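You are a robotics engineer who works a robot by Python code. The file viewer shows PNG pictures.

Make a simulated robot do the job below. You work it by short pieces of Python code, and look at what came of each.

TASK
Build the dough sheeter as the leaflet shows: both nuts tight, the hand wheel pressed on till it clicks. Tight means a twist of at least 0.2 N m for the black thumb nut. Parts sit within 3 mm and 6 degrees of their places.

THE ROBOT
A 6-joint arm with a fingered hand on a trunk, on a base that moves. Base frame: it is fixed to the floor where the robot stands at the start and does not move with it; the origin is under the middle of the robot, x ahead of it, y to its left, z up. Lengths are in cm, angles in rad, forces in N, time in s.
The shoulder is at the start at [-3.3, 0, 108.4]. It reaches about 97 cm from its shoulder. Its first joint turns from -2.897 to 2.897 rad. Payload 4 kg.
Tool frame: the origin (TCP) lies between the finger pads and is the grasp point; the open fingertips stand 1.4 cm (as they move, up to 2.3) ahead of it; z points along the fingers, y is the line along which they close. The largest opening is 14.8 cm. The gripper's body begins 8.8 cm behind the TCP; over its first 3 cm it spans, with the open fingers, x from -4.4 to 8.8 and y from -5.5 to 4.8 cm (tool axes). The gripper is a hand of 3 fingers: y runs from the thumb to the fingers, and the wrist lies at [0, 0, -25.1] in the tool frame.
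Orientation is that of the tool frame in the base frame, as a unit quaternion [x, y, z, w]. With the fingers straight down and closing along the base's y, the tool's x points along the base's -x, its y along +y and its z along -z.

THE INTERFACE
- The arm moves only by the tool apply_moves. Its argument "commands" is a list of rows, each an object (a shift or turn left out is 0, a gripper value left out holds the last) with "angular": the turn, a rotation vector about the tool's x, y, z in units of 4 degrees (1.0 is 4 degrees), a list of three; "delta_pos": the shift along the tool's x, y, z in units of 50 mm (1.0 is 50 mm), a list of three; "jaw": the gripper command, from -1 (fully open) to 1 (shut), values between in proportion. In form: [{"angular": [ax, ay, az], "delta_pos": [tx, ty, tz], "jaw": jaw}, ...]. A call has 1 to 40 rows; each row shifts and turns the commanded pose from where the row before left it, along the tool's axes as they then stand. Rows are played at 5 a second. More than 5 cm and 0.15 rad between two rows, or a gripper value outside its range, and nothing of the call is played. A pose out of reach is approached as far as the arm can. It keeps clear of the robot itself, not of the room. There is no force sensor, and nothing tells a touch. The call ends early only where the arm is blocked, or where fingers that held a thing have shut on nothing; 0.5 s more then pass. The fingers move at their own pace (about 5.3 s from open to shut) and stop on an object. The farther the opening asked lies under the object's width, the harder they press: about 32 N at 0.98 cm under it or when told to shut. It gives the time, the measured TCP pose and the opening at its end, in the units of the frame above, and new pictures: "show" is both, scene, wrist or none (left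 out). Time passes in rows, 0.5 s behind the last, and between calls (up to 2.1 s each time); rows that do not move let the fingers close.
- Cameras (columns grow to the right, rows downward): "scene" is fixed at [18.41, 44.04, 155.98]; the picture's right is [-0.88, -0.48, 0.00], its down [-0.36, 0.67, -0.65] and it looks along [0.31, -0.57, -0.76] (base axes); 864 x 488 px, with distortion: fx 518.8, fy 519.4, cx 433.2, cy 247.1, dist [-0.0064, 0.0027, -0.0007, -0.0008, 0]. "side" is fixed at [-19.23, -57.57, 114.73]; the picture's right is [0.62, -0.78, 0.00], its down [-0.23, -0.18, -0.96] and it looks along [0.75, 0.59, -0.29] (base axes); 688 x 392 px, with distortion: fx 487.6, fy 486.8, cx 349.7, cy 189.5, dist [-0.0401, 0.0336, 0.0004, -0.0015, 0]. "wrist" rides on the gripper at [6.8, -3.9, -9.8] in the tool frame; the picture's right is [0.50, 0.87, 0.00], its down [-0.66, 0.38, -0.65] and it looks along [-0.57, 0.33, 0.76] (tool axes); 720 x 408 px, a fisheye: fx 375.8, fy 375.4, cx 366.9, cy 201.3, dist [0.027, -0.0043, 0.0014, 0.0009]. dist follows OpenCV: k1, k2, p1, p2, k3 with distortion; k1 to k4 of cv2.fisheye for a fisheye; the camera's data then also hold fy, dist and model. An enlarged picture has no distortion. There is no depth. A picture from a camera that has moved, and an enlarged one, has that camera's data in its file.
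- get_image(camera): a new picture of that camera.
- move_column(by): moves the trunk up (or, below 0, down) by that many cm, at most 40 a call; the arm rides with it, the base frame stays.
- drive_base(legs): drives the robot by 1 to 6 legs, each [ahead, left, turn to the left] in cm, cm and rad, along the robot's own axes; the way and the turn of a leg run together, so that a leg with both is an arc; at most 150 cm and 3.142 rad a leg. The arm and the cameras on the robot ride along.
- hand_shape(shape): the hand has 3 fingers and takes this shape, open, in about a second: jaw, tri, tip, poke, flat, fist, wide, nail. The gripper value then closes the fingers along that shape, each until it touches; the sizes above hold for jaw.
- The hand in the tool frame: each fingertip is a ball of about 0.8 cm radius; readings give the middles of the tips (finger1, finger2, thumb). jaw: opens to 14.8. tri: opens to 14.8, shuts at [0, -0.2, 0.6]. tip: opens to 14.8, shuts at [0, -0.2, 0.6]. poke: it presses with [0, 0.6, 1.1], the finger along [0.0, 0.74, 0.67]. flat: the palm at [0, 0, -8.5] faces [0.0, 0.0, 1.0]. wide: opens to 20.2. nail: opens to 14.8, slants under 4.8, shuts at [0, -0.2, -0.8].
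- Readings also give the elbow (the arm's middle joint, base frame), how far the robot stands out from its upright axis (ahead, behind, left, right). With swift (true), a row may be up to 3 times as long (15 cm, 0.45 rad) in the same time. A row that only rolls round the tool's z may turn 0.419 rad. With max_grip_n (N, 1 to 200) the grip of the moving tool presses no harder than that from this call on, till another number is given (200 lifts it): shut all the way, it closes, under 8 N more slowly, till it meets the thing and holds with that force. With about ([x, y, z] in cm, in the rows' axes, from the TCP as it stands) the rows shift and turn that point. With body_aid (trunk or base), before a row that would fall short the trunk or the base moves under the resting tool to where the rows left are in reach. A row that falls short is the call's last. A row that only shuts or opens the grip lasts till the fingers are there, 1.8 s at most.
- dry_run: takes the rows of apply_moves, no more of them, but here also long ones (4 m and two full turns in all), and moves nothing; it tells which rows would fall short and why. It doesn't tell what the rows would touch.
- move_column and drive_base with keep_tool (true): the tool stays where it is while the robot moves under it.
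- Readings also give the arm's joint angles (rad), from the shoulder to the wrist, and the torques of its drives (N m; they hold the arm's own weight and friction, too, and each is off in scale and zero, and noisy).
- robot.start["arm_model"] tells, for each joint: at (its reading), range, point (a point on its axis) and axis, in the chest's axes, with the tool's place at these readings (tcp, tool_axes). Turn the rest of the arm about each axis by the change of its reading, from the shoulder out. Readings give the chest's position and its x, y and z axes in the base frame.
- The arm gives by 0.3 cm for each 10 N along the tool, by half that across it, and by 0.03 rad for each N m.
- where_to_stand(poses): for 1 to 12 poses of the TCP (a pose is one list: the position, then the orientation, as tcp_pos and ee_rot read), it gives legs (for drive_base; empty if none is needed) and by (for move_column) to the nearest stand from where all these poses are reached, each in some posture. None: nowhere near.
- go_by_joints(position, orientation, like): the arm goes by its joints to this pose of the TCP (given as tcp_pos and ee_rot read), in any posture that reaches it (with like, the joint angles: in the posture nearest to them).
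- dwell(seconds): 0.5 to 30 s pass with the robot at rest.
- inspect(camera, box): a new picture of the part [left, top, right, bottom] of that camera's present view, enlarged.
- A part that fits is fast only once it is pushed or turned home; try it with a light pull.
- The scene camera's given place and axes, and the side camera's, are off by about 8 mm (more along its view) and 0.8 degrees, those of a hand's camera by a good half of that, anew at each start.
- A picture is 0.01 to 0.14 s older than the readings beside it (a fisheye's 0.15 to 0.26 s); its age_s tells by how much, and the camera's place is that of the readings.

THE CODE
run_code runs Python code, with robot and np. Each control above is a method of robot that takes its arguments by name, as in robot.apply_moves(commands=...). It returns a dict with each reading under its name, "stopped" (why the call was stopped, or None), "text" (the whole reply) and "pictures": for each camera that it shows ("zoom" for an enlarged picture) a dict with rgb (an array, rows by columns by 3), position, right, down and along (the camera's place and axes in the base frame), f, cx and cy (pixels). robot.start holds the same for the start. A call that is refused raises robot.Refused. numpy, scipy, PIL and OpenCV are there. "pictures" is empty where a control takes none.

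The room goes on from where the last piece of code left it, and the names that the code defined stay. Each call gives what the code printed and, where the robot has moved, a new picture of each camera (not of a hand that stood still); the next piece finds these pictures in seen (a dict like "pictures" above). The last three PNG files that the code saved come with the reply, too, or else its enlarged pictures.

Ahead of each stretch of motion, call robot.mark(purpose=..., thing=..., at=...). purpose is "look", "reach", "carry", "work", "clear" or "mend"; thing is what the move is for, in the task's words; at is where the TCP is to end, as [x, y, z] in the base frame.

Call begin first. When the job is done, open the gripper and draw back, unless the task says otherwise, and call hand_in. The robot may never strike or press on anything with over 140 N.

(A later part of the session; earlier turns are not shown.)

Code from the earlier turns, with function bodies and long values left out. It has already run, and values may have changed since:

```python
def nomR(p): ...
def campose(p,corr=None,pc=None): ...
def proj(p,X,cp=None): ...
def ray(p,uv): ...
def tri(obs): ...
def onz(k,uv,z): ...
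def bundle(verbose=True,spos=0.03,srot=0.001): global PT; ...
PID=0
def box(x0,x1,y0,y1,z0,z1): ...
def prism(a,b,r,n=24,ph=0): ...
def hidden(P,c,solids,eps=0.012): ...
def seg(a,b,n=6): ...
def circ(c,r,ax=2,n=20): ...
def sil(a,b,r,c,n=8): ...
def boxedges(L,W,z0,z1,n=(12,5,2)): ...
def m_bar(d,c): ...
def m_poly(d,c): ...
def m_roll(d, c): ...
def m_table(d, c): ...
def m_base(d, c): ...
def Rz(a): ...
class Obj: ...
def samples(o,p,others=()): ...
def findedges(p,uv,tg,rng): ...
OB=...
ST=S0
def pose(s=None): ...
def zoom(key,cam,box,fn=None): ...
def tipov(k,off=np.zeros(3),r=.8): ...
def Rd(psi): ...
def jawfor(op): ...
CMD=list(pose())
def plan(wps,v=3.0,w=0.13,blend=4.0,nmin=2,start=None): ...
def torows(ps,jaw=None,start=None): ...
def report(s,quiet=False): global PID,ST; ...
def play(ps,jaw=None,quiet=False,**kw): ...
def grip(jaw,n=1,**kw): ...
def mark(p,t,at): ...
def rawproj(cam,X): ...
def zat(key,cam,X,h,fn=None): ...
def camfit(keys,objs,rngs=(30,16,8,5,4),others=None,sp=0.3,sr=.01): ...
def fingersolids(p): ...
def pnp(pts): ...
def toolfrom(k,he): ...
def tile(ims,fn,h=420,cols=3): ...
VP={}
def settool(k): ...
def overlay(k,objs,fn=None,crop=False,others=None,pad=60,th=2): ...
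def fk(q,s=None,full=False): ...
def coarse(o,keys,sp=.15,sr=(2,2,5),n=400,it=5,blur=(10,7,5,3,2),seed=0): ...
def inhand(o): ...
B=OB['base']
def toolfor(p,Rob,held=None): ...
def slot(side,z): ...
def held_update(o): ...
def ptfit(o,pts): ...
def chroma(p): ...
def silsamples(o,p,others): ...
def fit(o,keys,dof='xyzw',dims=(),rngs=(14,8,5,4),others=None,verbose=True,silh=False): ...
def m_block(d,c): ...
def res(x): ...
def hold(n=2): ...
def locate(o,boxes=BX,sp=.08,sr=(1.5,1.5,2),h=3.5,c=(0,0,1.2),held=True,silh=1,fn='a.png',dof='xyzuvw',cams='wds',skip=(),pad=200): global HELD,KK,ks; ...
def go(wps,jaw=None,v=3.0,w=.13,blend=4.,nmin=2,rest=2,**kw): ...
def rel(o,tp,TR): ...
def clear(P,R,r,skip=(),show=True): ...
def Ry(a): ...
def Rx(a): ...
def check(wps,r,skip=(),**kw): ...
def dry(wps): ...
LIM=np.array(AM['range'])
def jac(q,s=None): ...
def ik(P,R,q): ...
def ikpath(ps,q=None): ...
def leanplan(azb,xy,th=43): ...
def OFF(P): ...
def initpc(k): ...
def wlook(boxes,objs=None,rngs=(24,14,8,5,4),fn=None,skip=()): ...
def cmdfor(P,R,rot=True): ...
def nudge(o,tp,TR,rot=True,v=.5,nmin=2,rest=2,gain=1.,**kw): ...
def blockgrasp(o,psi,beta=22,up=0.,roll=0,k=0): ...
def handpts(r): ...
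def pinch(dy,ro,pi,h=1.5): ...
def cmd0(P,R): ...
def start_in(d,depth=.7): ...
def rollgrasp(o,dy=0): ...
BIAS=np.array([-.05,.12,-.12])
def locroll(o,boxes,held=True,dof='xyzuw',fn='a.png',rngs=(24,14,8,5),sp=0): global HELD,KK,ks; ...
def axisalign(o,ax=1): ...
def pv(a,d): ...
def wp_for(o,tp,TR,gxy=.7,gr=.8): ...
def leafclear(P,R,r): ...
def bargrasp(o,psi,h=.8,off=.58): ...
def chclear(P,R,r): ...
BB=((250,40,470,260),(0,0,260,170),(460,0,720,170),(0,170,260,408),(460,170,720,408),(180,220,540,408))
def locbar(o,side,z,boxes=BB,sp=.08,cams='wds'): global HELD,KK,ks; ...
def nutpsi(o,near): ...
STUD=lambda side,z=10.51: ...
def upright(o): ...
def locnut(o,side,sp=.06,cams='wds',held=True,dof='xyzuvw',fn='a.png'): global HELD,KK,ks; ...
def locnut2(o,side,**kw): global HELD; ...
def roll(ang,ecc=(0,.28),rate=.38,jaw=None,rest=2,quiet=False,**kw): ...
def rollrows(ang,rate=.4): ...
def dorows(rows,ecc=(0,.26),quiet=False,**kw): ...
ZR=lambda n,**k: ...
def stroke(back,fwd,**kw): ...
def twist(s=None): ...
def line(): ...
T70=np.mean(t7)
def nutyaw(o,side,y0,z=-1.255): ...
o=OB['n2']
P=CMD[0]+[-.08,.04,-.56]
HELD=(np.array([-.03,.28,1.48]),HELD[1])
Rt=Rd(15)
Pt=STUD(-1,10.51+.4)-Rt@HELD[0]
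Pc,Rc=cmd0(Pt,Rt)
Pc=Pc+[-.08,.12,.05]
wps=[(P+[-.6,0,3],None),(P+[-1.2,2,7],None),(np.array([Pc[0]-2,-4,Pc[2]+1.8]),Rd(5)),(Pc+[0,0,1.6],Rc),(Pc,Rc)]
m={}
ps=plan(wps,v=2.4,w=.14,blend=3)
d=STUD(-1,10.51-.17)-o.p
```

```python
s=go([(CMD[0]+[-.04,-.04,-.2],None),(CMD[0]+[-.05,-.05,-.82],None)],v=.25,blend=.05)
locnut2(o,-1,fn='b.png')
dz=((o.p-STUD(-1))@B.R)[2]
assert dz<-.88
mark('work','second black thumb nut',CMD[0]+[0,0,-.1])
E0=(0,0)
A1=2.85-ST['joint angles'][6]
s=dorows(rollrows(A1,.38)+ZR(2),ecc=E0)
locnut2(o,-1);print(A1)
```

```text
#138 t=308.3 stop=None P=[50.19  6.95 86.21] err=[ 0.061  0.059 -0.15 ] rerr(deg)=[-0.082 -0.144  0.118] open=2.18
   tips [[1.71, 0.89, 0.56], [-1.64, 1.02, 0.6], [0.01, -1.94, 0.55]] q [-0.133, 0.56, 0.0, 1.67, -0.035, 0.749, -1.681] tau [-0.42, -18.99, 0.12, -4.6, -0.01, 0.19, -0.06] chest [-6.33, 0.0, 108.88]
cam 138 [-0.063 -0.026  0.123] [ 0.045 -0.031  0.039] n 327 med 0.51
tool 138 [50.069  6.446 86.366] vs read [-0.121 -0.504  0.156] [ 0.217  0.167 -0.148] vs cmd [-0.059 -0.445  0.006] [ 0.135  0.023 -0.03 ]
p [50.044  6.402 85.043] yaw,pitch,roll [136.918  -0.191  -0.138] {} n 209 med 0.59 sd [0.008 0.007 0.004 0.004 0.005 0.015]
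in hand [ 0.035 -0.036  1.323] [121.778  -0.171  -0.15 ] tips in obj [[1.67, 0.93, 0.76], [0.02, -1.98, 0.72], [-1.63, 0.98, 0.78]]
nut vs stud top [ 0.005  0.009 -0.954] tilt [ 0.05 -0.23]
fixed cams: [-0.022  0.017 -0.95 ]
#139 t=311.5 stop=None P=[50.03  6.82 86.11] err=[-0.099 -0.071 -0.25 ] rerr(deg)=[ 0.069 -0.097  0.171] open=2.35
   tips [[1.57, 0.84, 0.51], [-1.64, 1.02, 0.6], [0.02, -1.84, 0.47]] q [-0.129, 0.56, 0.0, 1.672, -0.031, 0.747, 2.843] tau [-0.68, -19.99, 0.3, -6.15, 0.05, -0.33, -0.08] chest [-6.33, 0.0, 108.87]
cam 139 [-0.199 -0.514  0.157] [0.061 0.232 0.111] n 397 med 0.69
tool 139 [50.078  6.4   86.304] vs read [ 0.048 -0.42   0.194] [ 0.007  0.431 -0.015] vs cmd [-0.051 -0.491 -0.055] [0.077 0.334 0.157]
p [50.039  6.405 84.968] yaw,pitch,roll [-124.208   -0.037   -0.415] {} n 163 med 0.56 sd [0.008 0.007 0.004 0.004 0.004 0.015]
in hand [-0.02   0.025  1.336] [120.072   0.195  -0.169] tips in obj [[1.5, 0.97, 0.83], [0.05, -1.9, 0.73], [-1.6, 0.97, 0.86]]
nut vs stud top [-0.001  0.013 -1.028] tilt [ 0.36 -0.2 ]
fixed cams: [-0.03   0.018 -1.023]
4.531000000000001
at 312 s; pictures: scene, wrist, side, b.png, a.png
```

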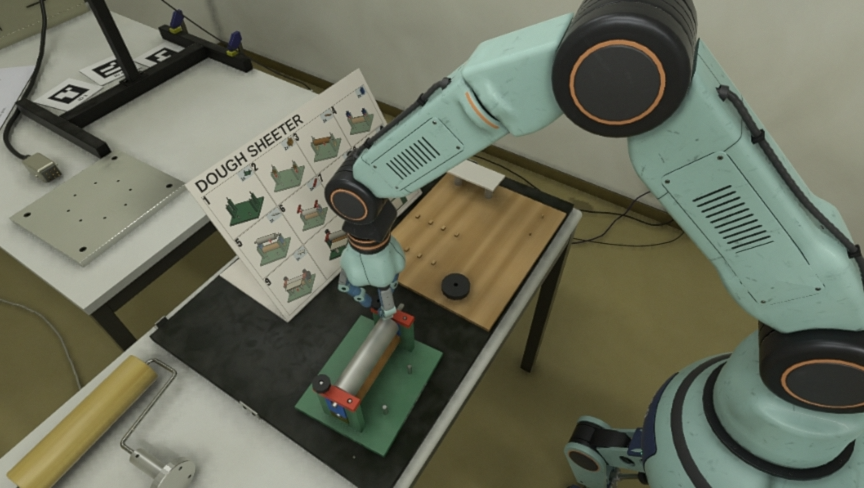

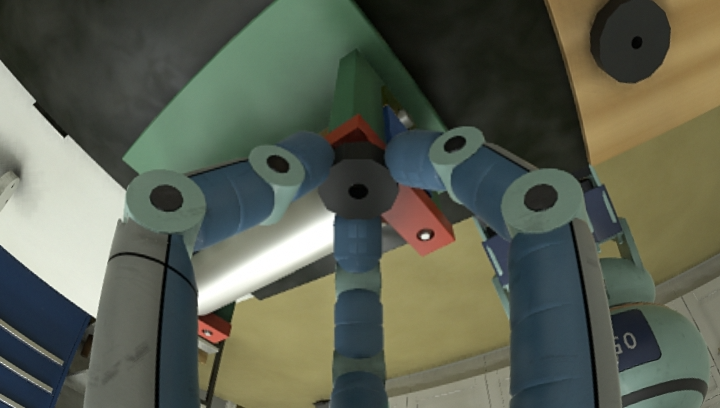

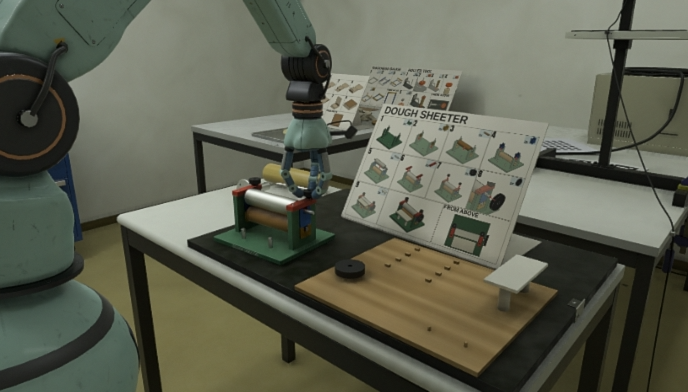

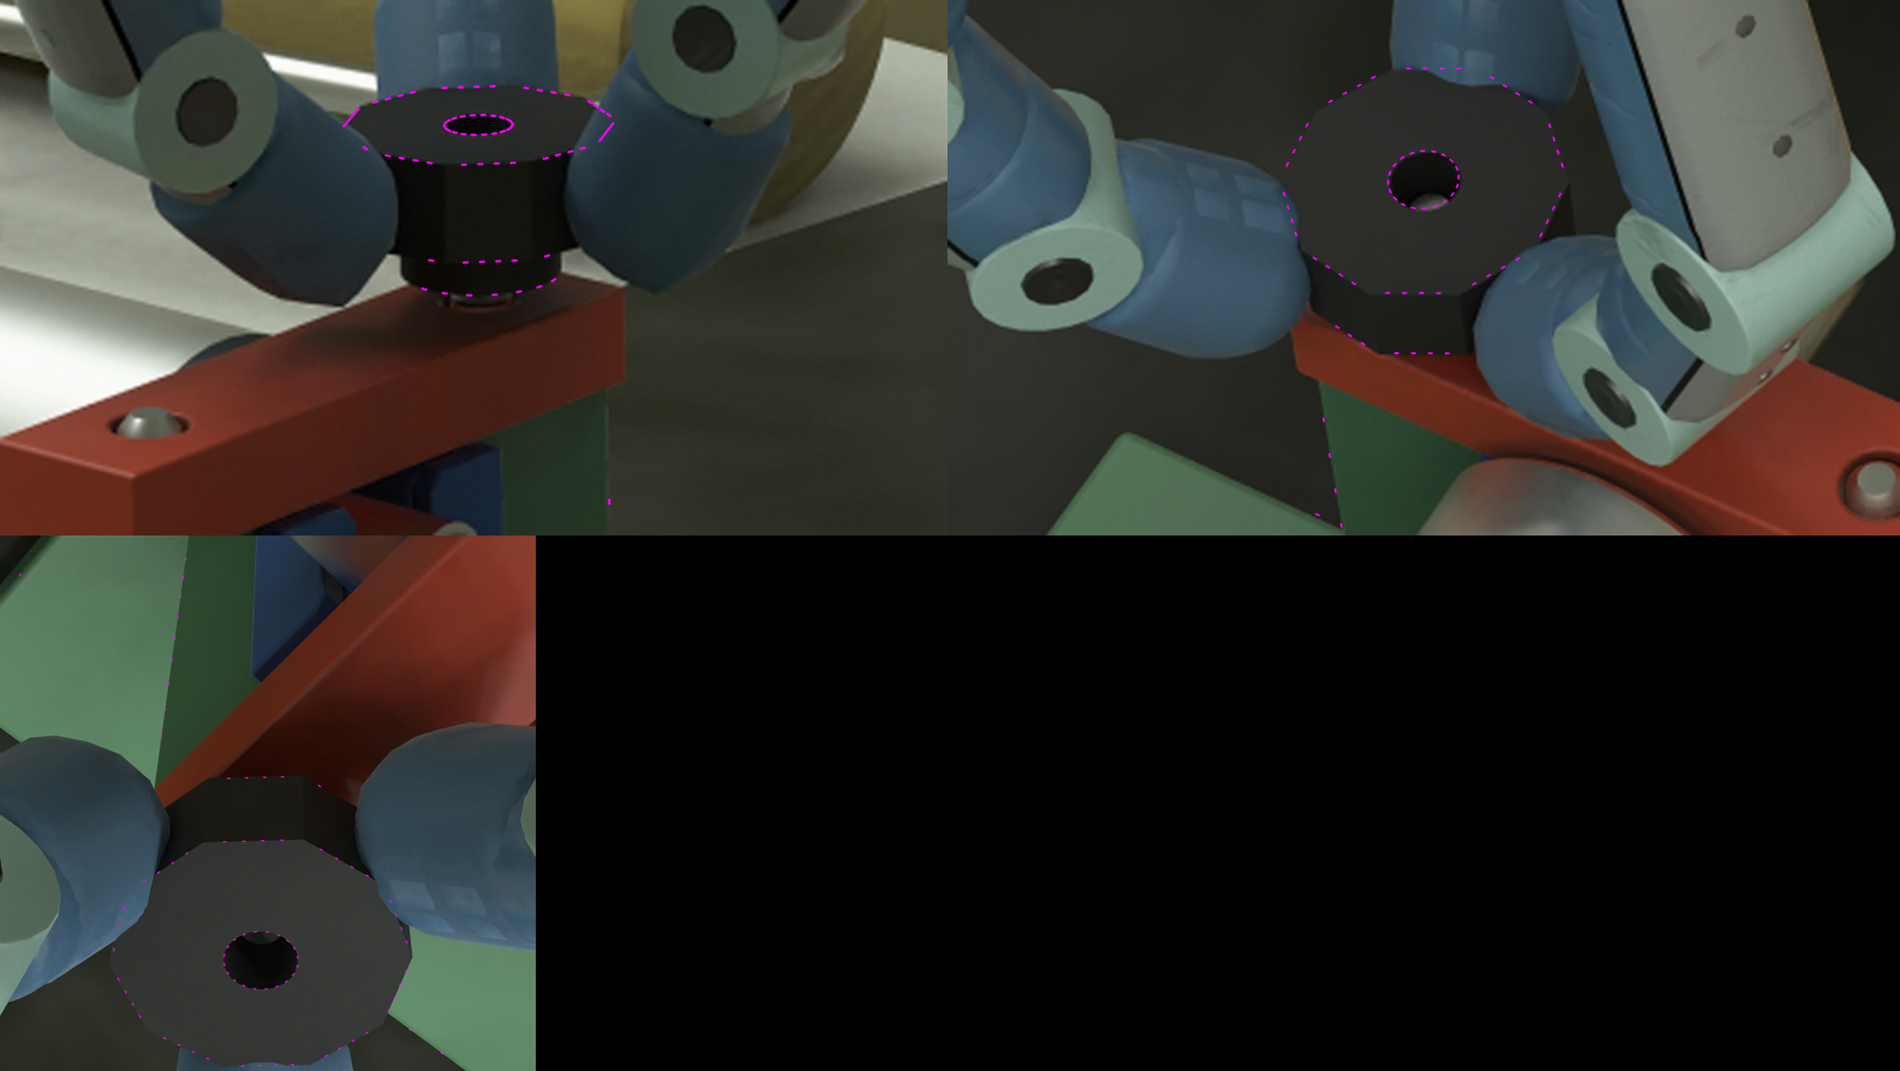

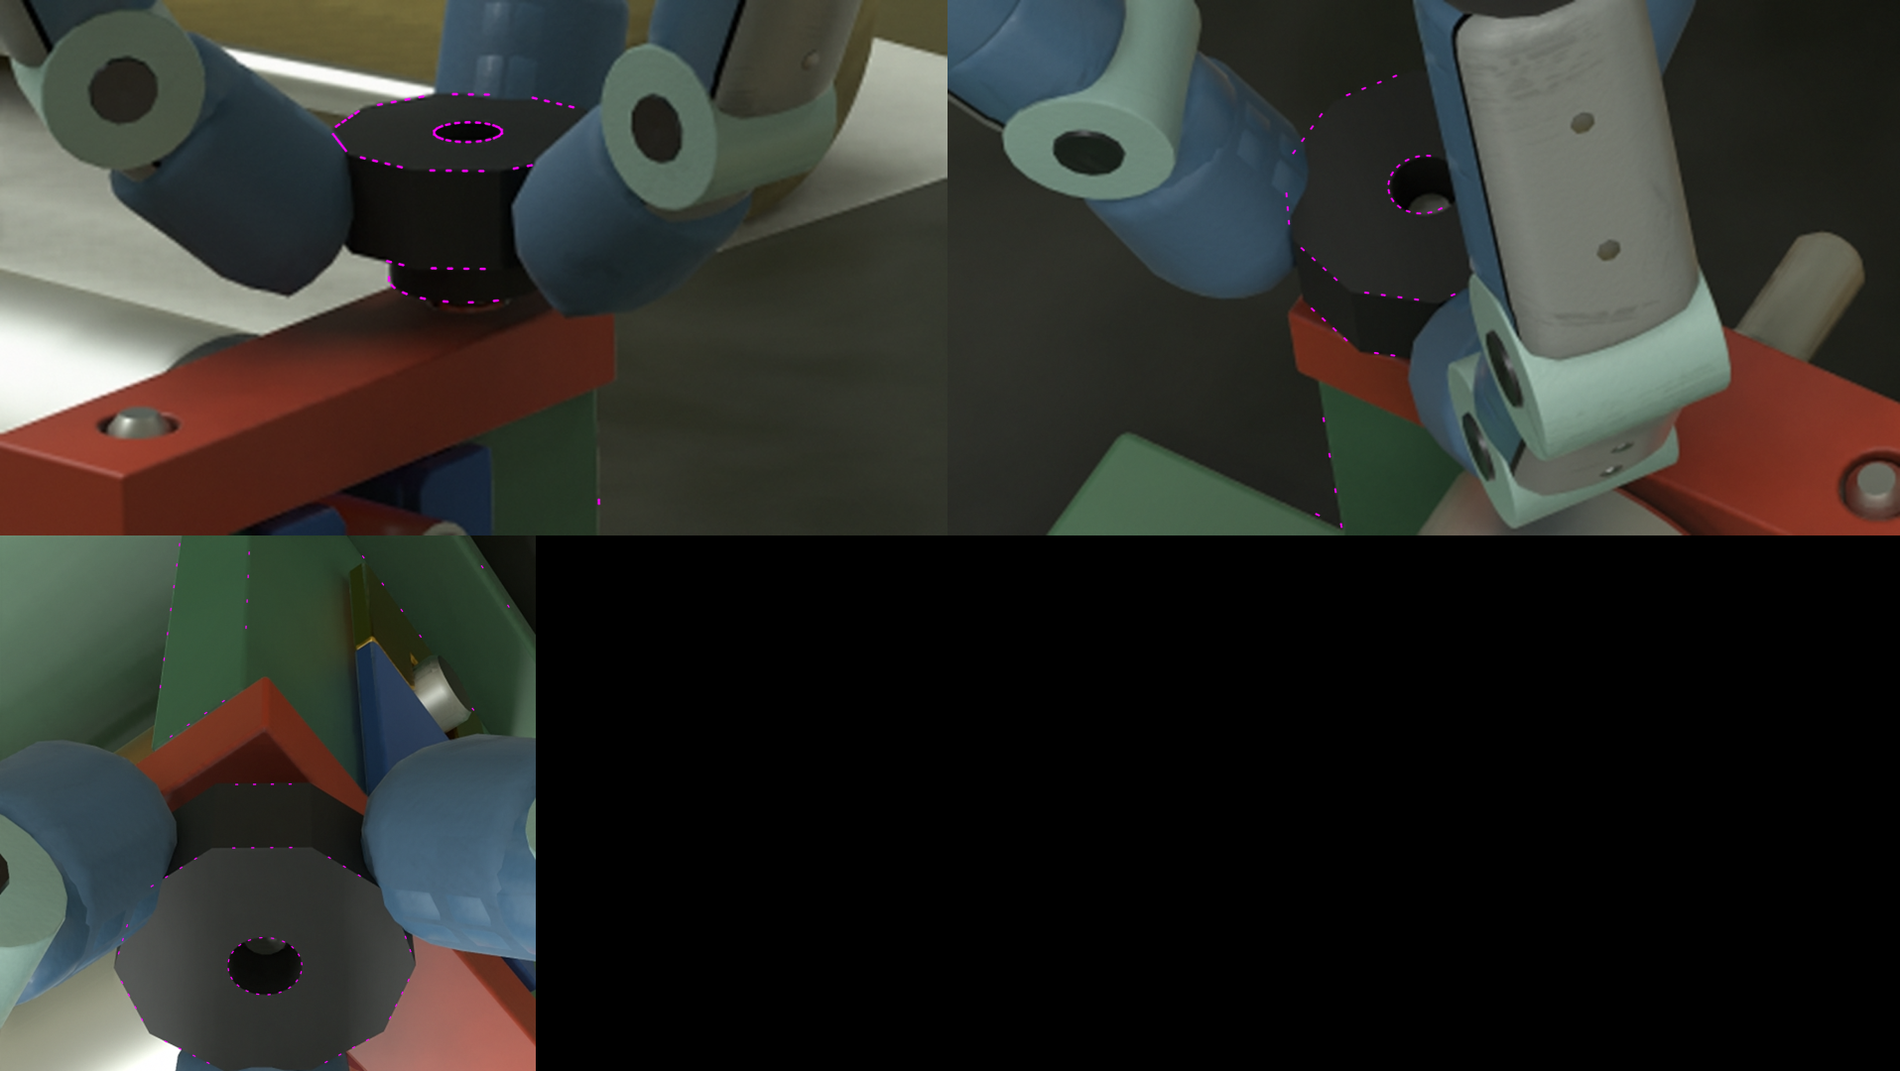

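```python
for zz in(1.11,1.2):
    s=stroke(5.7,5.7,ecc=E0)
    o.p=STUD(-1,10.51-zz);o.R=Rz(o.eul()[0]-np.degrees(5.7));print('expect yaw',o.eul()[0])
    locnut2(o,-1,held=False,sp=0)
    if s['stopped'] or abs(ST['joint torques'][6]-T70)>.12: break
```

```text
#140 t=321.2 stop=None P=[50.15  6.82 86.01] err=[ 0.021 -0.071 -0.35 ] rerr(deg)=[0.191 0.098 0.426] open=2.05
   tips [[1.61, 1.01, 0.63], [-1.61, 0.96, 0.64], [-0.03, -1.74, 0.65]] q [-0.129, 0.565, 0.0, 1.663, -0.028, 0.752, 2.838] tau [-1.66, -20.44, 0.1, -7.25, 0.1, -0.71, 0.03] chest [-6.34, -0.01, 108.87]
expect yaw -90.7941889597929
cam 140 [-0.129 -0.451  0.116] [0.129 0.357 0.016] n 390 med 0.78
tool 140 [50.195  6.427 86.246] vs read [ 0.045 -0.393  0.236] [ 0.058  0.586 -0.219] vs cmd [ 0.066 -0.464 -0.114] [0.251 0.683 0.207]
p [50.063  6.412 84.874] yaw,pitch,roll [-89.389   0.536  -0.514] {} n 163 med 0.82 sd [0.009 0.008 0.005 0.004 0.005 0.017]
in hand [-0.034  0.111  1.374] [154.846   0.409   0.168] tips in obj [[1.86, -0.11, 0.76], [-1.07, -1.44, 0.73], [-0.79, 1.68, 0.71]]
nut vs stud top [ 0.024  0.018 -1.123] tilt [ 0.52 -0.53]
fixed cams: [-0.032  0.027 -1.112]
#141 t=331.4 stop=None P=[50.13  6.82 86.04] err=[ 0.001 -0.071 -0.32 ] rerr(deg)=[ 0.385 -0.025  0.171] open=2.01
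   tips [[1.55, 0.93, 0.61], [-1.58, 0.95, 0.56], [-0.03, -1.74, 0.65]] q [-0.129, 0.562, 0.0, 1.669, -0.026, 0.747, 2.84] tau [-1.03, -22.45, -0.23, -7.6, -0.08, -0.08, 0.01] chest [-6.29, 0.01, 108.87]
expect yaw -55.97499060794247
cam 141 [-0.1   -0.452 -0.001] [0.118 0.32  0.074] n 399 med 0.87
tool 141 [50.169  6.431 86.266] vs read [ 0.039 -0.389  0.226] [-0.024  0.52  -0.121] vs cmd [ 0.04  -0.459 -0.093] [0.362 0.495 0.049]
p [50.063  6.413 84.783] yaw,pitch,roll [-54.594   0.763  -0.133] {} n 151 med 0.78 sd [0.009 0.009 0.005 0.005 0.005 0.018]
in hand [-0.018  0.095  1.484] [-170.203    0.287    0.136] tips in obj [[1.4, -1.09, 0.88], [-1.69, -0.58, 0.92], [0.3, 1.81, 0.83]]
nut vs stud top [ 0.024  0.02  -1.213] tilt [ 0.55 -0.54]
fixed cams: [-0.035  0.029 -1.201]
at 331 s; pictures: scene, wrist, side, a.png
```

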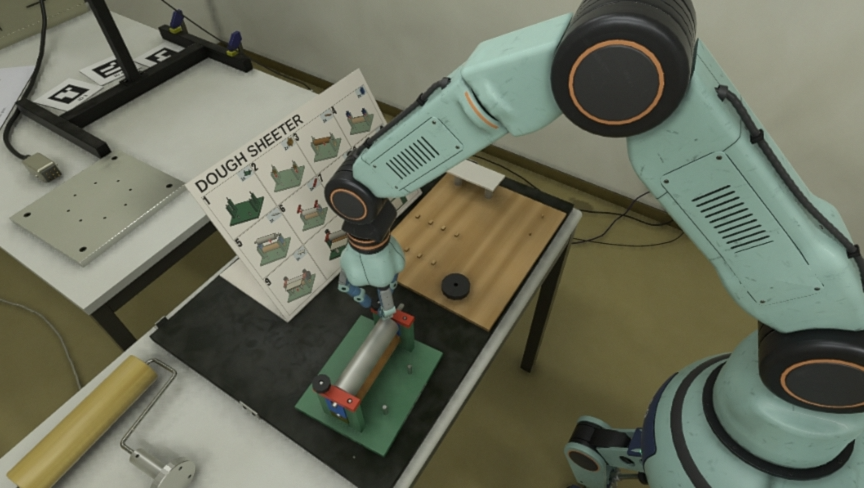

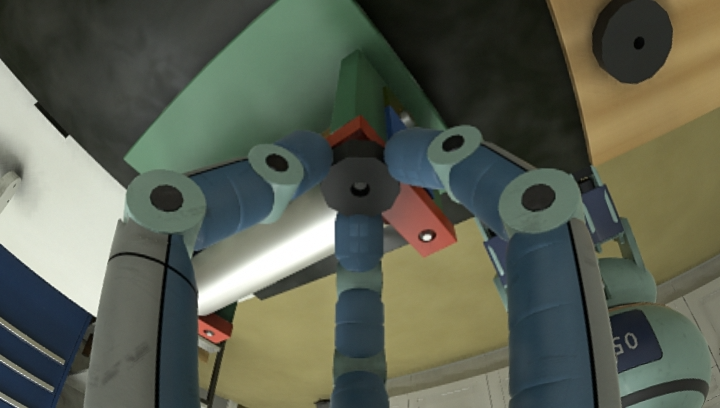

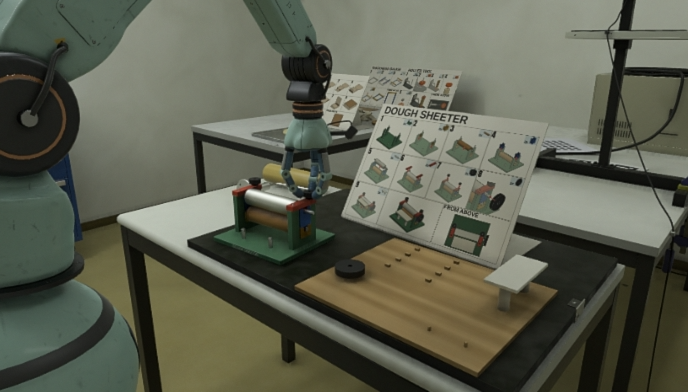

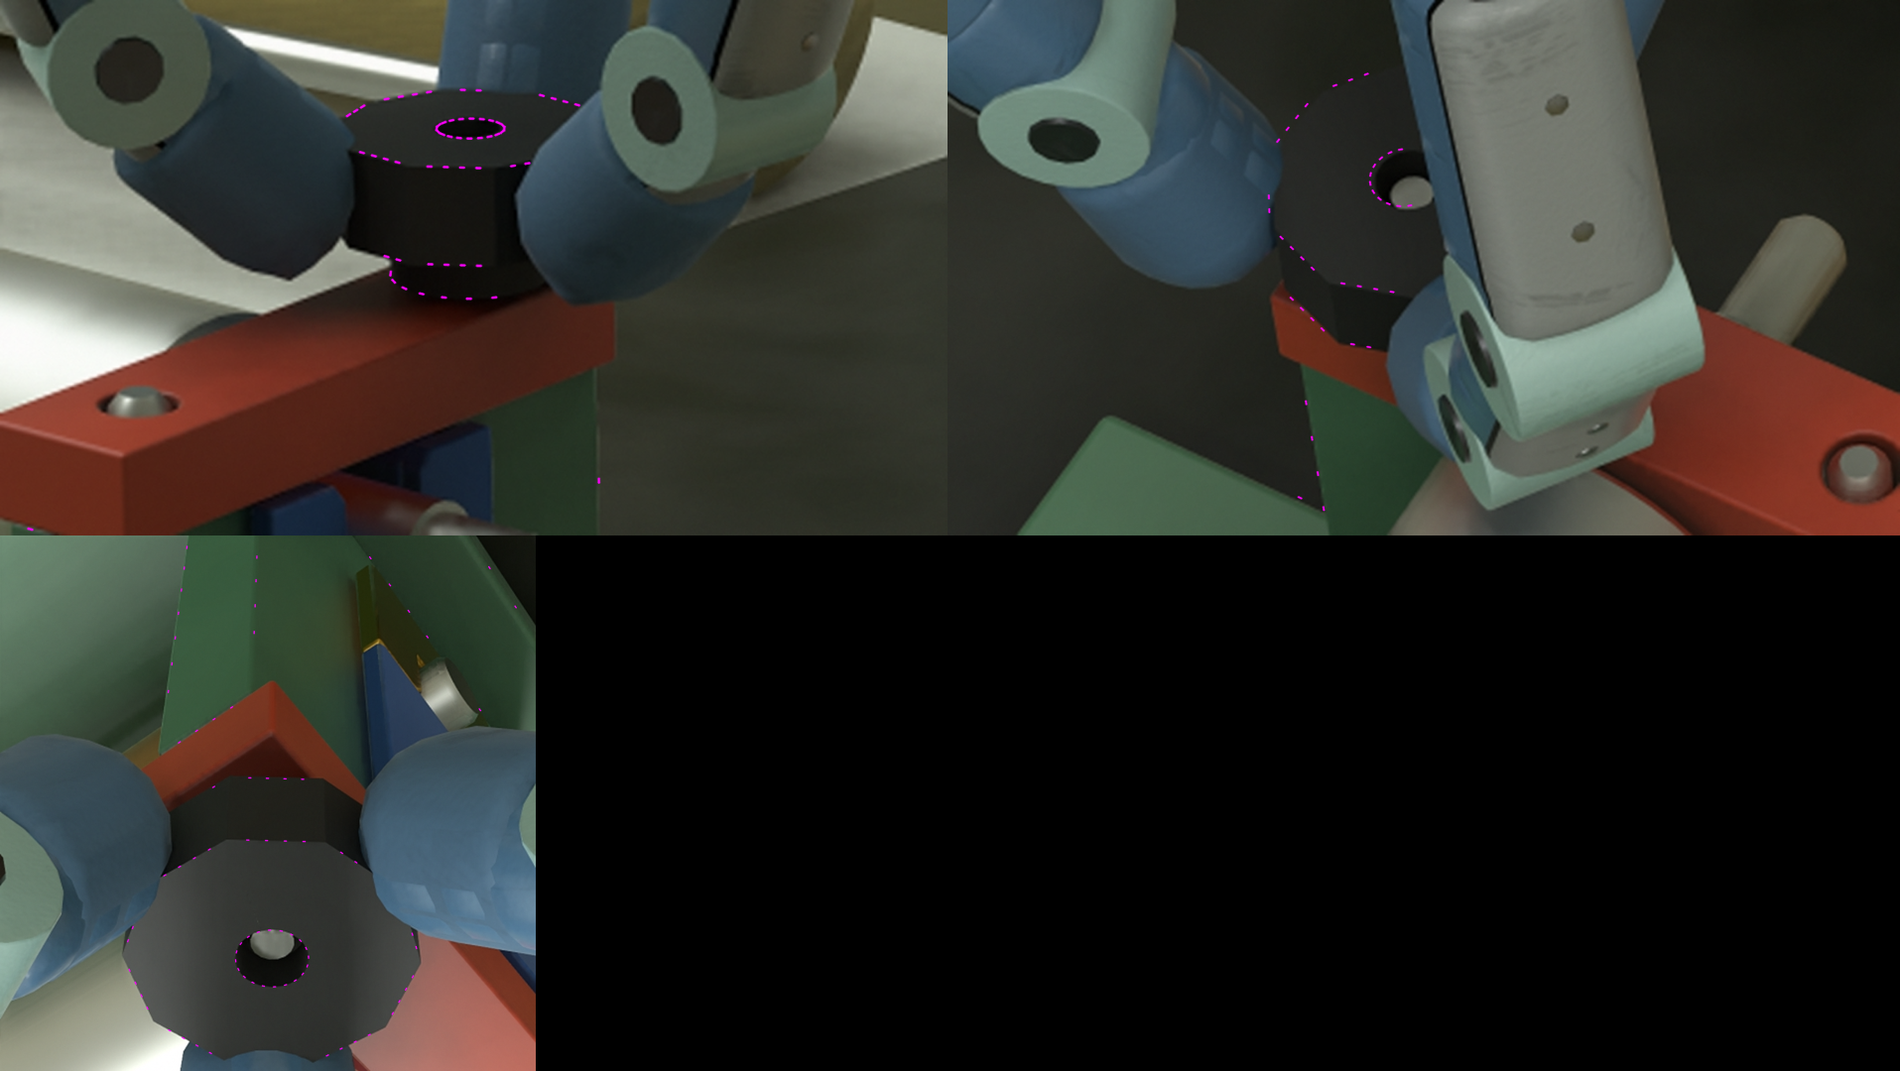

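```python
y0=o.eul()[0]
s=stroke(5.7,3.4,ecc=E0,max_grip_n=16);line();tot=3.4;T=[ST['joint torques'][6]-T70]
while ST['joint angles'][6]<2.0 and not ST['stopped']:
    if T[-1]>.36 or (len(T)>1 and (T[-1]+T[-2])/2>.295): break
    a=.3 if T[-1]<.08 else .15
    s=dorows([{'angular':[0,0,np.degrees(a/2)/4]}]*2,ecc=E0,quiet=True);tot+=a;line();T.append(ST['joint torques'][6]-T70)
print(tot,np.round(T,2));nutyaw(o,-1,y0-np.degrees(tot)+16);print('hand turned to',(y0-np.degrees(tot)+180)%360-180)
```

```text
#142 t=339.5 stop=None P=[50.02  6.7  86.15] err=[-0.109 -0.191 -0.21 ] rerr(deg)=[ 0.066  0.095 -0.186] open=2.03
   tips [[1.55, 0.93, 0.61], [-1.54, 0.82, 0.6], [-0.04, -1.72, 0.62]] q [-0.129, 0.56, 0.0, 1.67, -0.033, 0.752, 0.55] tau [-2.36, -21.74, 0.02, -8.12, 0.61, -1.11, -0.05] chest [-6.36, -0.03, 108.87]
q7 0.550 tau7 -0.05 twist 0.017 open 2.03 [[1.55, 0.93, 0.61], [-1.54, 0.82, 0.6], [-0.04, -1.72, 0.62]] [-2.36, -21.74, 0.02, -8.12, 0.61, -1.11, -0.05]
q7 0.840 tau7 0.06 twist -0.067 open 2.03 [[1.73, 0.93, 0.6], [-1.41, 0.93, 0.49], [-0.04, -1.72, 0.62]] [-2.34, -21.49, 0.36, -8.72, 0.38, -1.17, 0.06]
q7 0.997 tau7 0.08 twist -0.067 open 2.03 [[1.73, 0.93, 0.6], [-1.41, 0.93, 0.49], [-0.04, -1.72, 0.62]] [-0.84, -21.5, 0.14, -8.77, 0.37, -1.17, 0.08]
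q7 1.138 tau7 0.25 twist -0.067 open 2.04 [[1.73, 0.93, 0.6], [-1.41, 0.93, 0.49], [-0.04, -1.72, 0.62]] [-0.58, -21.9, 0.01, -9.08, 0.14, -1.2, 0.25]
q7 1.290 tau7 0.24 twist -0.067 open 2.04 [[1.73, 0.93, 0.6], [-1.41, 0.93, 0.49], [-0.04, -1.72, 0.62]] [-0.36, -21.61, 0.02, -8.62, 0.24, -1.38, 0.24]
q7 1.438 tau7 0.24 twist -0.067 open 2.07 [[1.73, 0.93, 0.6], [-1.41, 0.93, 0.49], [-0.04, -1.72, 0.62]] [0.04, -22.96, 0.5, -9.4, 0.14, -1.35, 0.24]
q7 1.587 tau7 0.23 twist -0.137 open 2.06 [[1.77, 0.76, 0.69], [-1.39, 1.04, 0.51], [0.02, -1.72, 0.64]] [0.92, -22.65, -0.02, -9.07, -0.16, -1.54, 0.23]
q7 1.740 tau7 0.20 twist -0.079 open 1.95 [[1.56, 0.66, 0.48], [-1.64, 1.13, 0.63], [0.13, -1.69, 0.59]] [-0.39, -20.52, 0.27, -6.35, 0.02, -0.03, 0.2]
q7 1.881 tau7 0.29 twist -0.079 open 2.02 [[1.56, 0.66, 0.48], [-1.64, 1.13, 0.63], [0.13, -1.69, 0.59]] [0.09, -20.72, -0.01, -5.4, 0.12, 0.65, 0.29]
q7 2.026 tau7 0.42 twist -0.047 open 2.01 [[1.5, 0.59, 0.52], [-1.6, 0.96, 0.56], [0.13, -1.69, 0.59]] [0.34, -20.41, 0.1, -5.22, 0.21, 0.74, 0.42]
4.900000000000001 [-0.03  0.08  0.1   0.27  0.26  0.26  0.25  0.22  0.31  0.44]
p [50.03   6.393 84.741] yaw,pitch,roll [43.177  0.     0.   ] {} n 97 med 1.0 sd [0.049]
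hand turned to 24.657099505570216
at 347 s; pictures: scene, wrist, side, a.png
```

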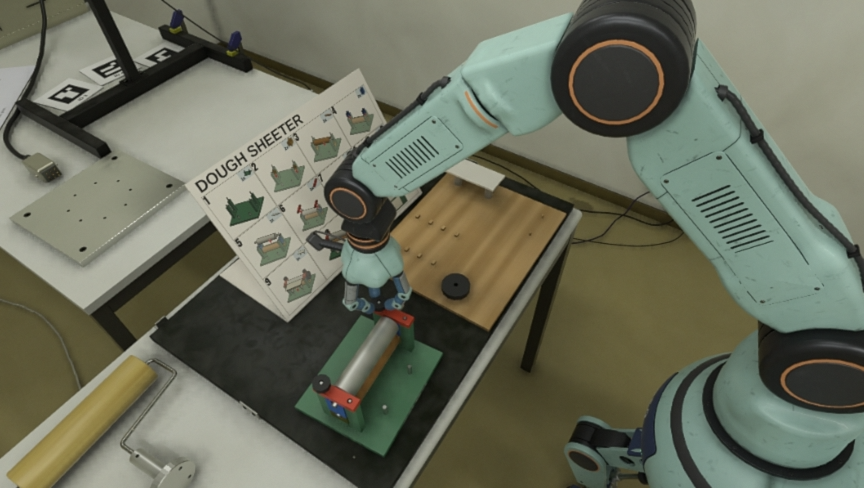

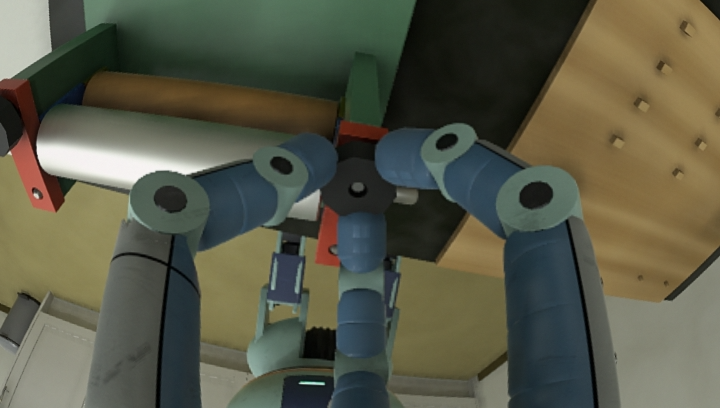

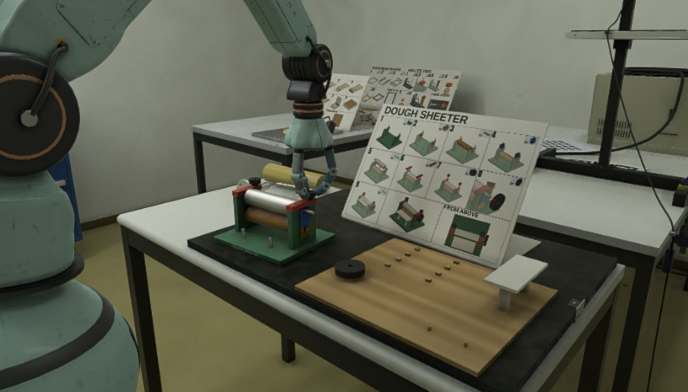

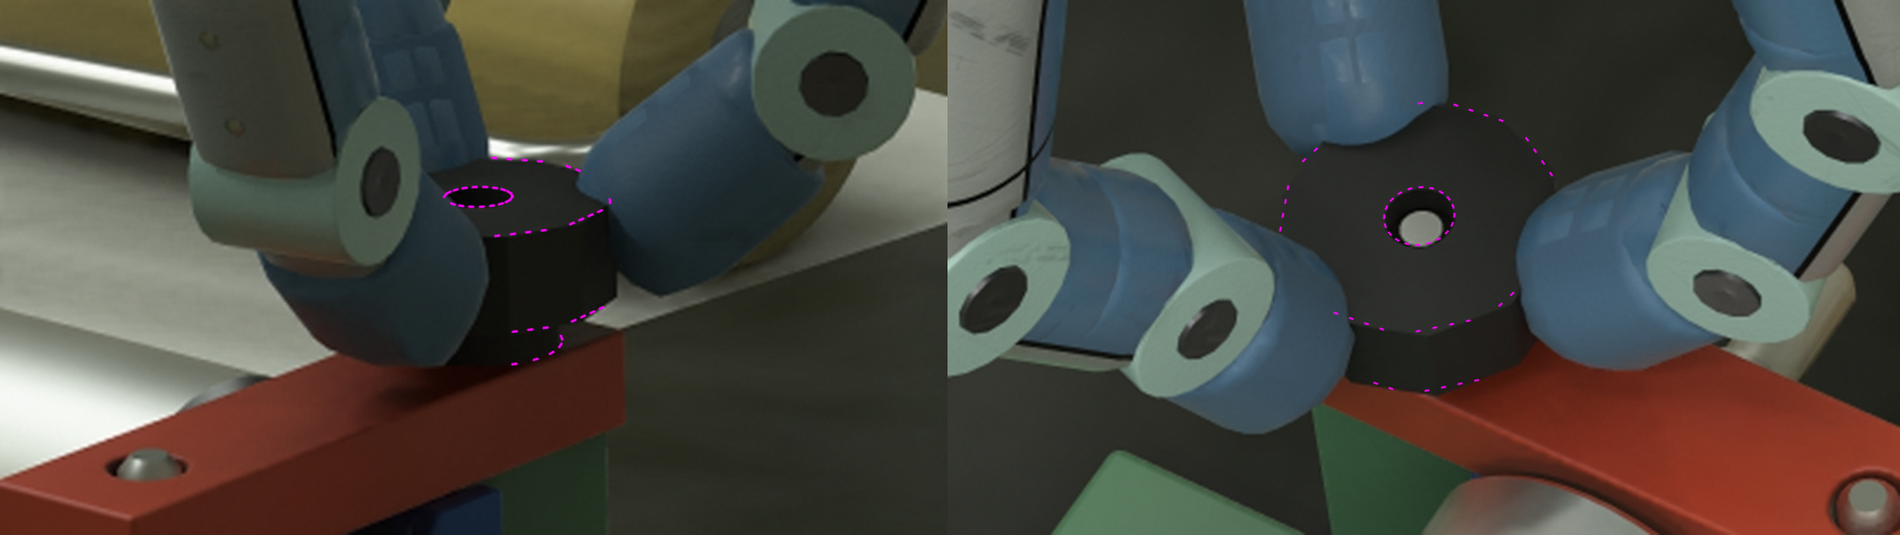

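```python
N2YAW=43.2
print(LIM)
wh=OB['wh']
for cam in('side','scene'): zat('q'+cam,cam,wh.w([0,0,.8]),3.2)
wh.d['hub']=1
fit(wh,['qside','qscene'],'xyw',dims=('r','R','H','h0','rh'),rngs=(14,8,5,4));tile([overlay(k,[wh]) for k in('qside','qscene')],'a.png',540,2)
def Rside(phi): return B.R@Rx(90)@Rd(phi)
print(Rside(0)[:,2])
SH=B.w([-.05,-(6.87+2.84+1.42)+.04,7.48])
for phi in(0,-30,-60,-90,-120,-150,-180):
    R=Rside(phi);Pp=SH-R[:,2]*.25;cam=R@[6.8,-3.9,0]
    Pg=wh.p+[0,0,1.65]
    ps=plan([(CMD[0]+[0,0,4],None),(Pg+[0,0,5],Rd(phi)),(Pg,None),(Pg+[0,0,5],None),(Pp-R[:,2]*6,R),(Pp,R)])
    print(phi,'cam',cam.round(1),clear(Pp,R,3.5,skip=['wh']),clear(Pp,R,4.3,skip=['wh']));Q=ikpath(ps);print('    maxq',Q.max(0).round(2),Q.min(0).round(2))
```

```text
[[-2.862  2.862]
 [-1.466  2.059]
 [ 0.     0.   ]
 [ 0.035  2.566]
 [-2.862  2.862]
 [-2.007  2.007]
 [-3.002  3.002]]
p [43.704 -9.062 75.103] yaw,pitch,roll [37.951  0.     0.   ] {'r': 0.423, 'R': 2.772, 'H': 1.705, 'h0': 0.506, 'rh': 1.0} n 238 med 0.89 sd [0.006 0.005 0.02 ]
[-0.028  1.    -0.   ]
0 cam [-6.8 -0.2 -3.9] {'y1': 1.07, 'u1': 1.0, 'b2': 1.09, 'n2': 0.81, 'wood': 0.66, 'zmin': 75.94} {'y1': 1.0, 'u1': 1.31, 'b2': 1.14, 'n2': 0.85, 'wood': 0.66, 'zmin': 75.62}
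end q [0.38 1.22 0.   1.31 1.23 1.8  3.55] limit margin -1.46 min|q6| 0.46 max step 0.20 err 0.01
    maxq [0.49 1.25 0.   1.91 1.23 1.84 4.47] [-0.13  0.48  0.    1.21 -0.03  0.46  2.03]
-30 cam [-7.8 -0.2  0. ] {'y1': 1.03, 'u1': 0.99, 'b2': 1.25, 'wood': 1.29, 'base': 1.38, 'zmin': 76.74} {'y1': 1.1, 'u1': 1.17, 'b2': 1.37, 'wood': 1.45, 'base': 1.38, 'zmin': 76.46}
end q [ 0.38  1.22  0.    1.31  1.23  1.8  -2.21] limit margin 0.16 min|q6| 0.46 max step 0.20 err 0.01
    maxq [0.49 1.25 0.   1.91 1.23 1.84 2.05] [-0.13  0.48  0.    1.21 -0.03  0.46 -2.21]
-60 cam [-6.8 -0.2  3.9] {'u1': 1.44, 'base': 1.38, 'zmin': 77.47} {'base': 1.38, 'zmin': 77.47}
end q [ 0.38  1.22  0.    1.31  1.23  1.8  -1.68] limit margin 0.16 min|q6| 0.46 max step 0.20 err 0.01
    maxq [0.49 1.25 0.   1.91 1.23 1.84 2.05] [-0.13  0.48  0.    1.21 -0.03  0.46 -1.68]
-90 cam [-3.9 -0.1  6.8] {'y1': 0.99, 'u1': 0.97, 'b2': 1.25, 'n2': 0.64, 'wood': 1.26, 'base': 1.38, 'zmin': 76.92} {'y1': 1.07, 'u1': 1.12, 'b2': 1.39, 'n2': 0.71, 'wood': 1.42, 'base': 1.38, 'zmin': 76.68}
end q [ 0.38  1.22  0.    1.31  1.23  1.8  -1.16] limit margin 0.16 min|q6| 0.46 max step 0.20 err 0.01
    maxq [0.49 1.25 0.   1.9  1.23 1.84 2.05] [-0.13  0.48  0.    1.21 -0.03  0.46 -1.16]
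-120 cam [0.  0.  7.8] {'y1': 1.07, 'u1': 1.0, 'b2': 1.09, 'n2': 0.81, 'wood': 0.66, 'zmin': 76.15} {'y1': 1.0, 'u1': 1.31, 'b2': 1.14, 'n2': 0.85, 'wood': 0.66, 'zmin': 75.87}
end q [ 0.38  1.22  0.    1.31  1.23  1.8  -0.64] limit margin 0.16 min|q6| 0.46 max step 0.20 err 0.01
    maxq [0.49 1.25 0.   1.9  1.23 1.84 2.05] [-0.13  0.48  0.    1.21 -0.03  0.46 -0.64]
-150 cam [3.9 0.1 6.8] {'y1': 1.03, 'u1': 0.99, 'b2': 1.25, 'wood': 1.29, 'base': 1.38, 'zmin': 76.92} {'y1': 1.1, 'u1': 1.17, 'b2': 1.37, 'wood': 1.45, 'base': 1.38, 'zmin': 76.68}
end q [ 0.38  1.22  0.    1.31  1.23  1.8  -0.11] limit margin 0.16 min|q6| 0.46 max step 0.20 err 0.01
    maxq [0.49 1.25 0.   1.9  1.23 1.84 2.05] [-0.13  0.48  0.    1.21 -0.03  0.46 -0.11]
-180 cam [6.8 0.2 3.9] {'u1': 1.44, 'base': 1.38, 'zmin': 77.47} {'base': 1.38, 'zmin': 77.47}
end q [0.38 1.22 0.   1.31 1.23 1.8  0.41] limit margin 0.16 min|q6| 0.47 max step 0.20 err 0.01
    maxq [0.49 1.25 0.   1.9  1.23 1.84 2.05] [-0.13  0.48  0.    1.21 -0.03  0.47  0.41]
at 347 s; pictures: a.png
```

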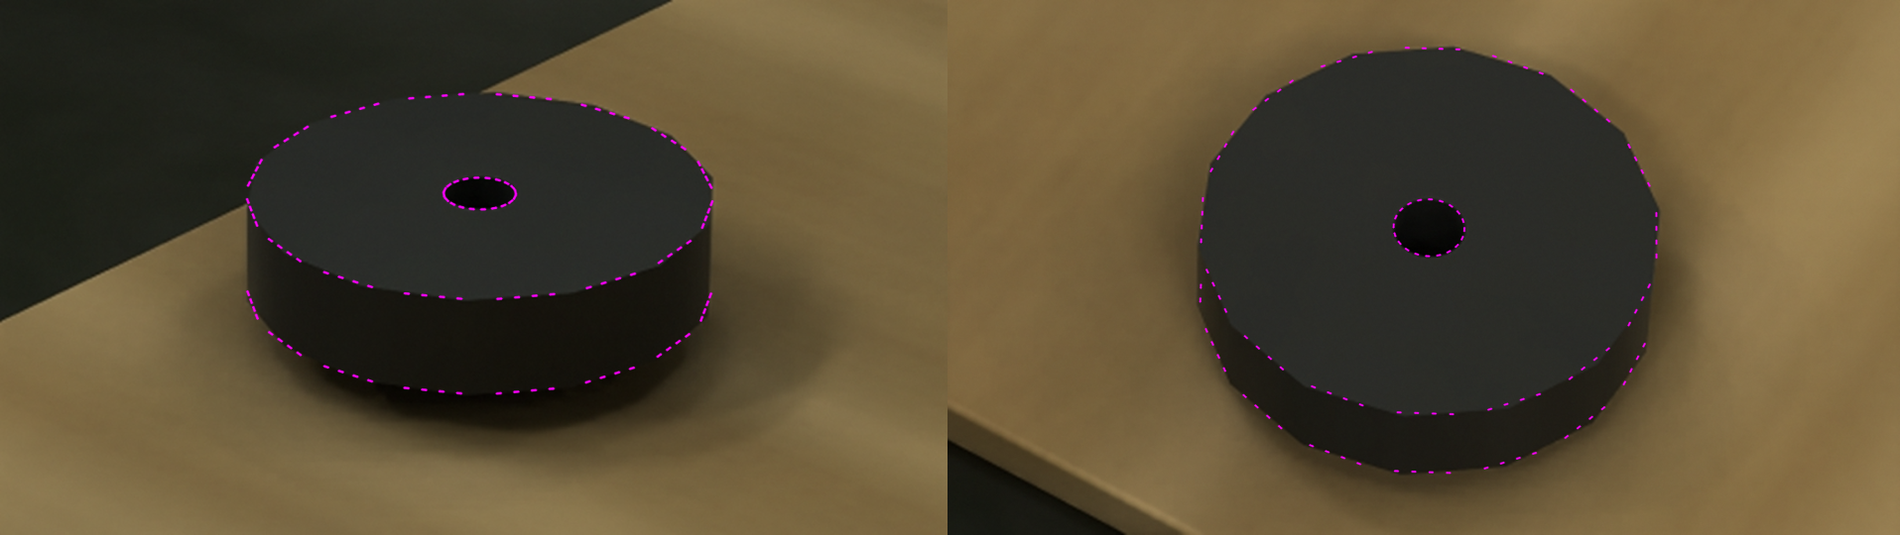

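```python
o=wh;y=o.eul()[0]+11.25+90;psi=y+22.5*round((-183-y)/22.5);print(psi)
Pg,Rg=o.p+[0,0,1.62],Rd(psi);Pc,Rc=cmd0(Pg,Rg)
wps=[(CMD[0]+[0,0,3.4],None),(Pc+[1.2,3,9],Rc),(Pc+[0,0,4],Rc),(Pc+[0,0,.5],Rc)]
def check2(wps,r,skip=(),blend=3):
    m={}
    for p,R in plan(wps,v=.7,w=.04,blend=blend):
        for k,v in clear(p+OFF(p)+BIAS,R,r,skip=skip).items(): m[k]=min(m.get(k,99),v)
    print(m);return m
wps=[(CMD[0]+[0,0,3.6],None),(CMD[0]+[-4,-10,3],Rc),(Pc+[0,0,4.5],Rc),(Pc+[0,0,.5],Rc)]
m=check2(wps,2.75,skip=['wh']);m2=check2(wps,4.3)
assert min(m.values())>.1 and min(m2.values())>.1
ps=plan(wps,v=2.4,blend=3);print(len(ps));ikpath(ps)
mark('clear','second black thumb nut',wps[0][0])
s=play(hold(1),jaw=jawfor(3.9))
mark('reach','hand wheel',Pc)
s=play(ps+[ps[-1]]*2,jaw=lambda i,n:jawfor(3.9) if i<2 else jawfor(7.0))
BH=((255,55,475,275),)+BB[1:]
locate(o,BH,sp=0,held=False,c=(0,0,.8),h=3.5,dof='xyw',silh=0,fn='b.png');print(VP[PID][0]-Pg)
nutyaw(OB['n2'],-1,N2YAW)
```

```text
-175.79910310521475
{'b2': 0.52, 'n2': 0.45, 'steel': 1.18, 'base': 1.39, 'zmin': 75.79}
{'b2': 0.52, 'base': 0.66, 'zmin': 75.78, 'wh': 0.72}
14
end q [0.18 0.64 0.   1.89 0.06 0.45 1.26] limit margin 0.67 min|q6| 0.45 max step 0.14 err 0.01
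#152 t=348.4 stop=None P=[50.18  6.75 86.21] err=[ 0.051 -0.141 -0.15 ] rerr(deg)=[ 0.338 -0.15  -0.041] open=3.93
   tips [[2.39, 1.37, 0.56], [-2.39, 1.34, 0.59], [-0.1, -2.81, 0.57]] q [-0.127, 0.56, 0.0, 1.67, -0.024, 0.747, 2.039] tau [-0.87, -19.53, 0.09, -5.4, 0.05, -0.04, -0.07] chest [-6.32, 0.0, 108.87]
#153 t=351.7 stop=None P=[43.87 -8.99 76.78] err=[ 0.025 -0.139 -0.363] rerr(deg)=[ 0.121  0.229 -0.244] open=6.91
   tips [[3.65, 2.08, 0.58], [-3.71, 2.1, 0.63], [-0.05, -4.2, 0.61]] q [0.187, 0.653, 0.0, 1.88, 0.068, 0.452, 1.253] tau [-0.19, -19.67, 0.0, -3.92, 0.07, -0.04, 0.0] chest [-6.32, 0.0, 108.88]
cam 153 [-0.145 -0.225  0.127] [-0.339 -0.048 -0.039] n 65 med 0.46
tool 153 [43.824 -9.254 76.939] vs read [-0.046 -0.264  0.159] [-0.531 -0.165 -0.121] vs cmd [-0.021 -0.403 -0.205] [-0.41   0.063 -0.366]
p [43.705 -9.049 75.103] yaw,pitch,roll [39.518  0.     0.   ] {} n 254 med 1.17 sd [0.006 0.007 0.027]
in hand [-0.102 -0.23   1.833] [-144.488   -0.393    0.375] tips in obj [[1.72, -4.05, 1.27], [-4.28, 0.21, 1.23], [2.36, 3.21, 1.19]]
[ 0.121 -0.192  0.215]
p [50.03   6.393 84.741] yaw,pitch,roll [54.67  0.    0.  ] {} n 172 med 1.13 sd [0.025]
at 352 s; pictures: scene, wrist, side, b.png, a.png
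```

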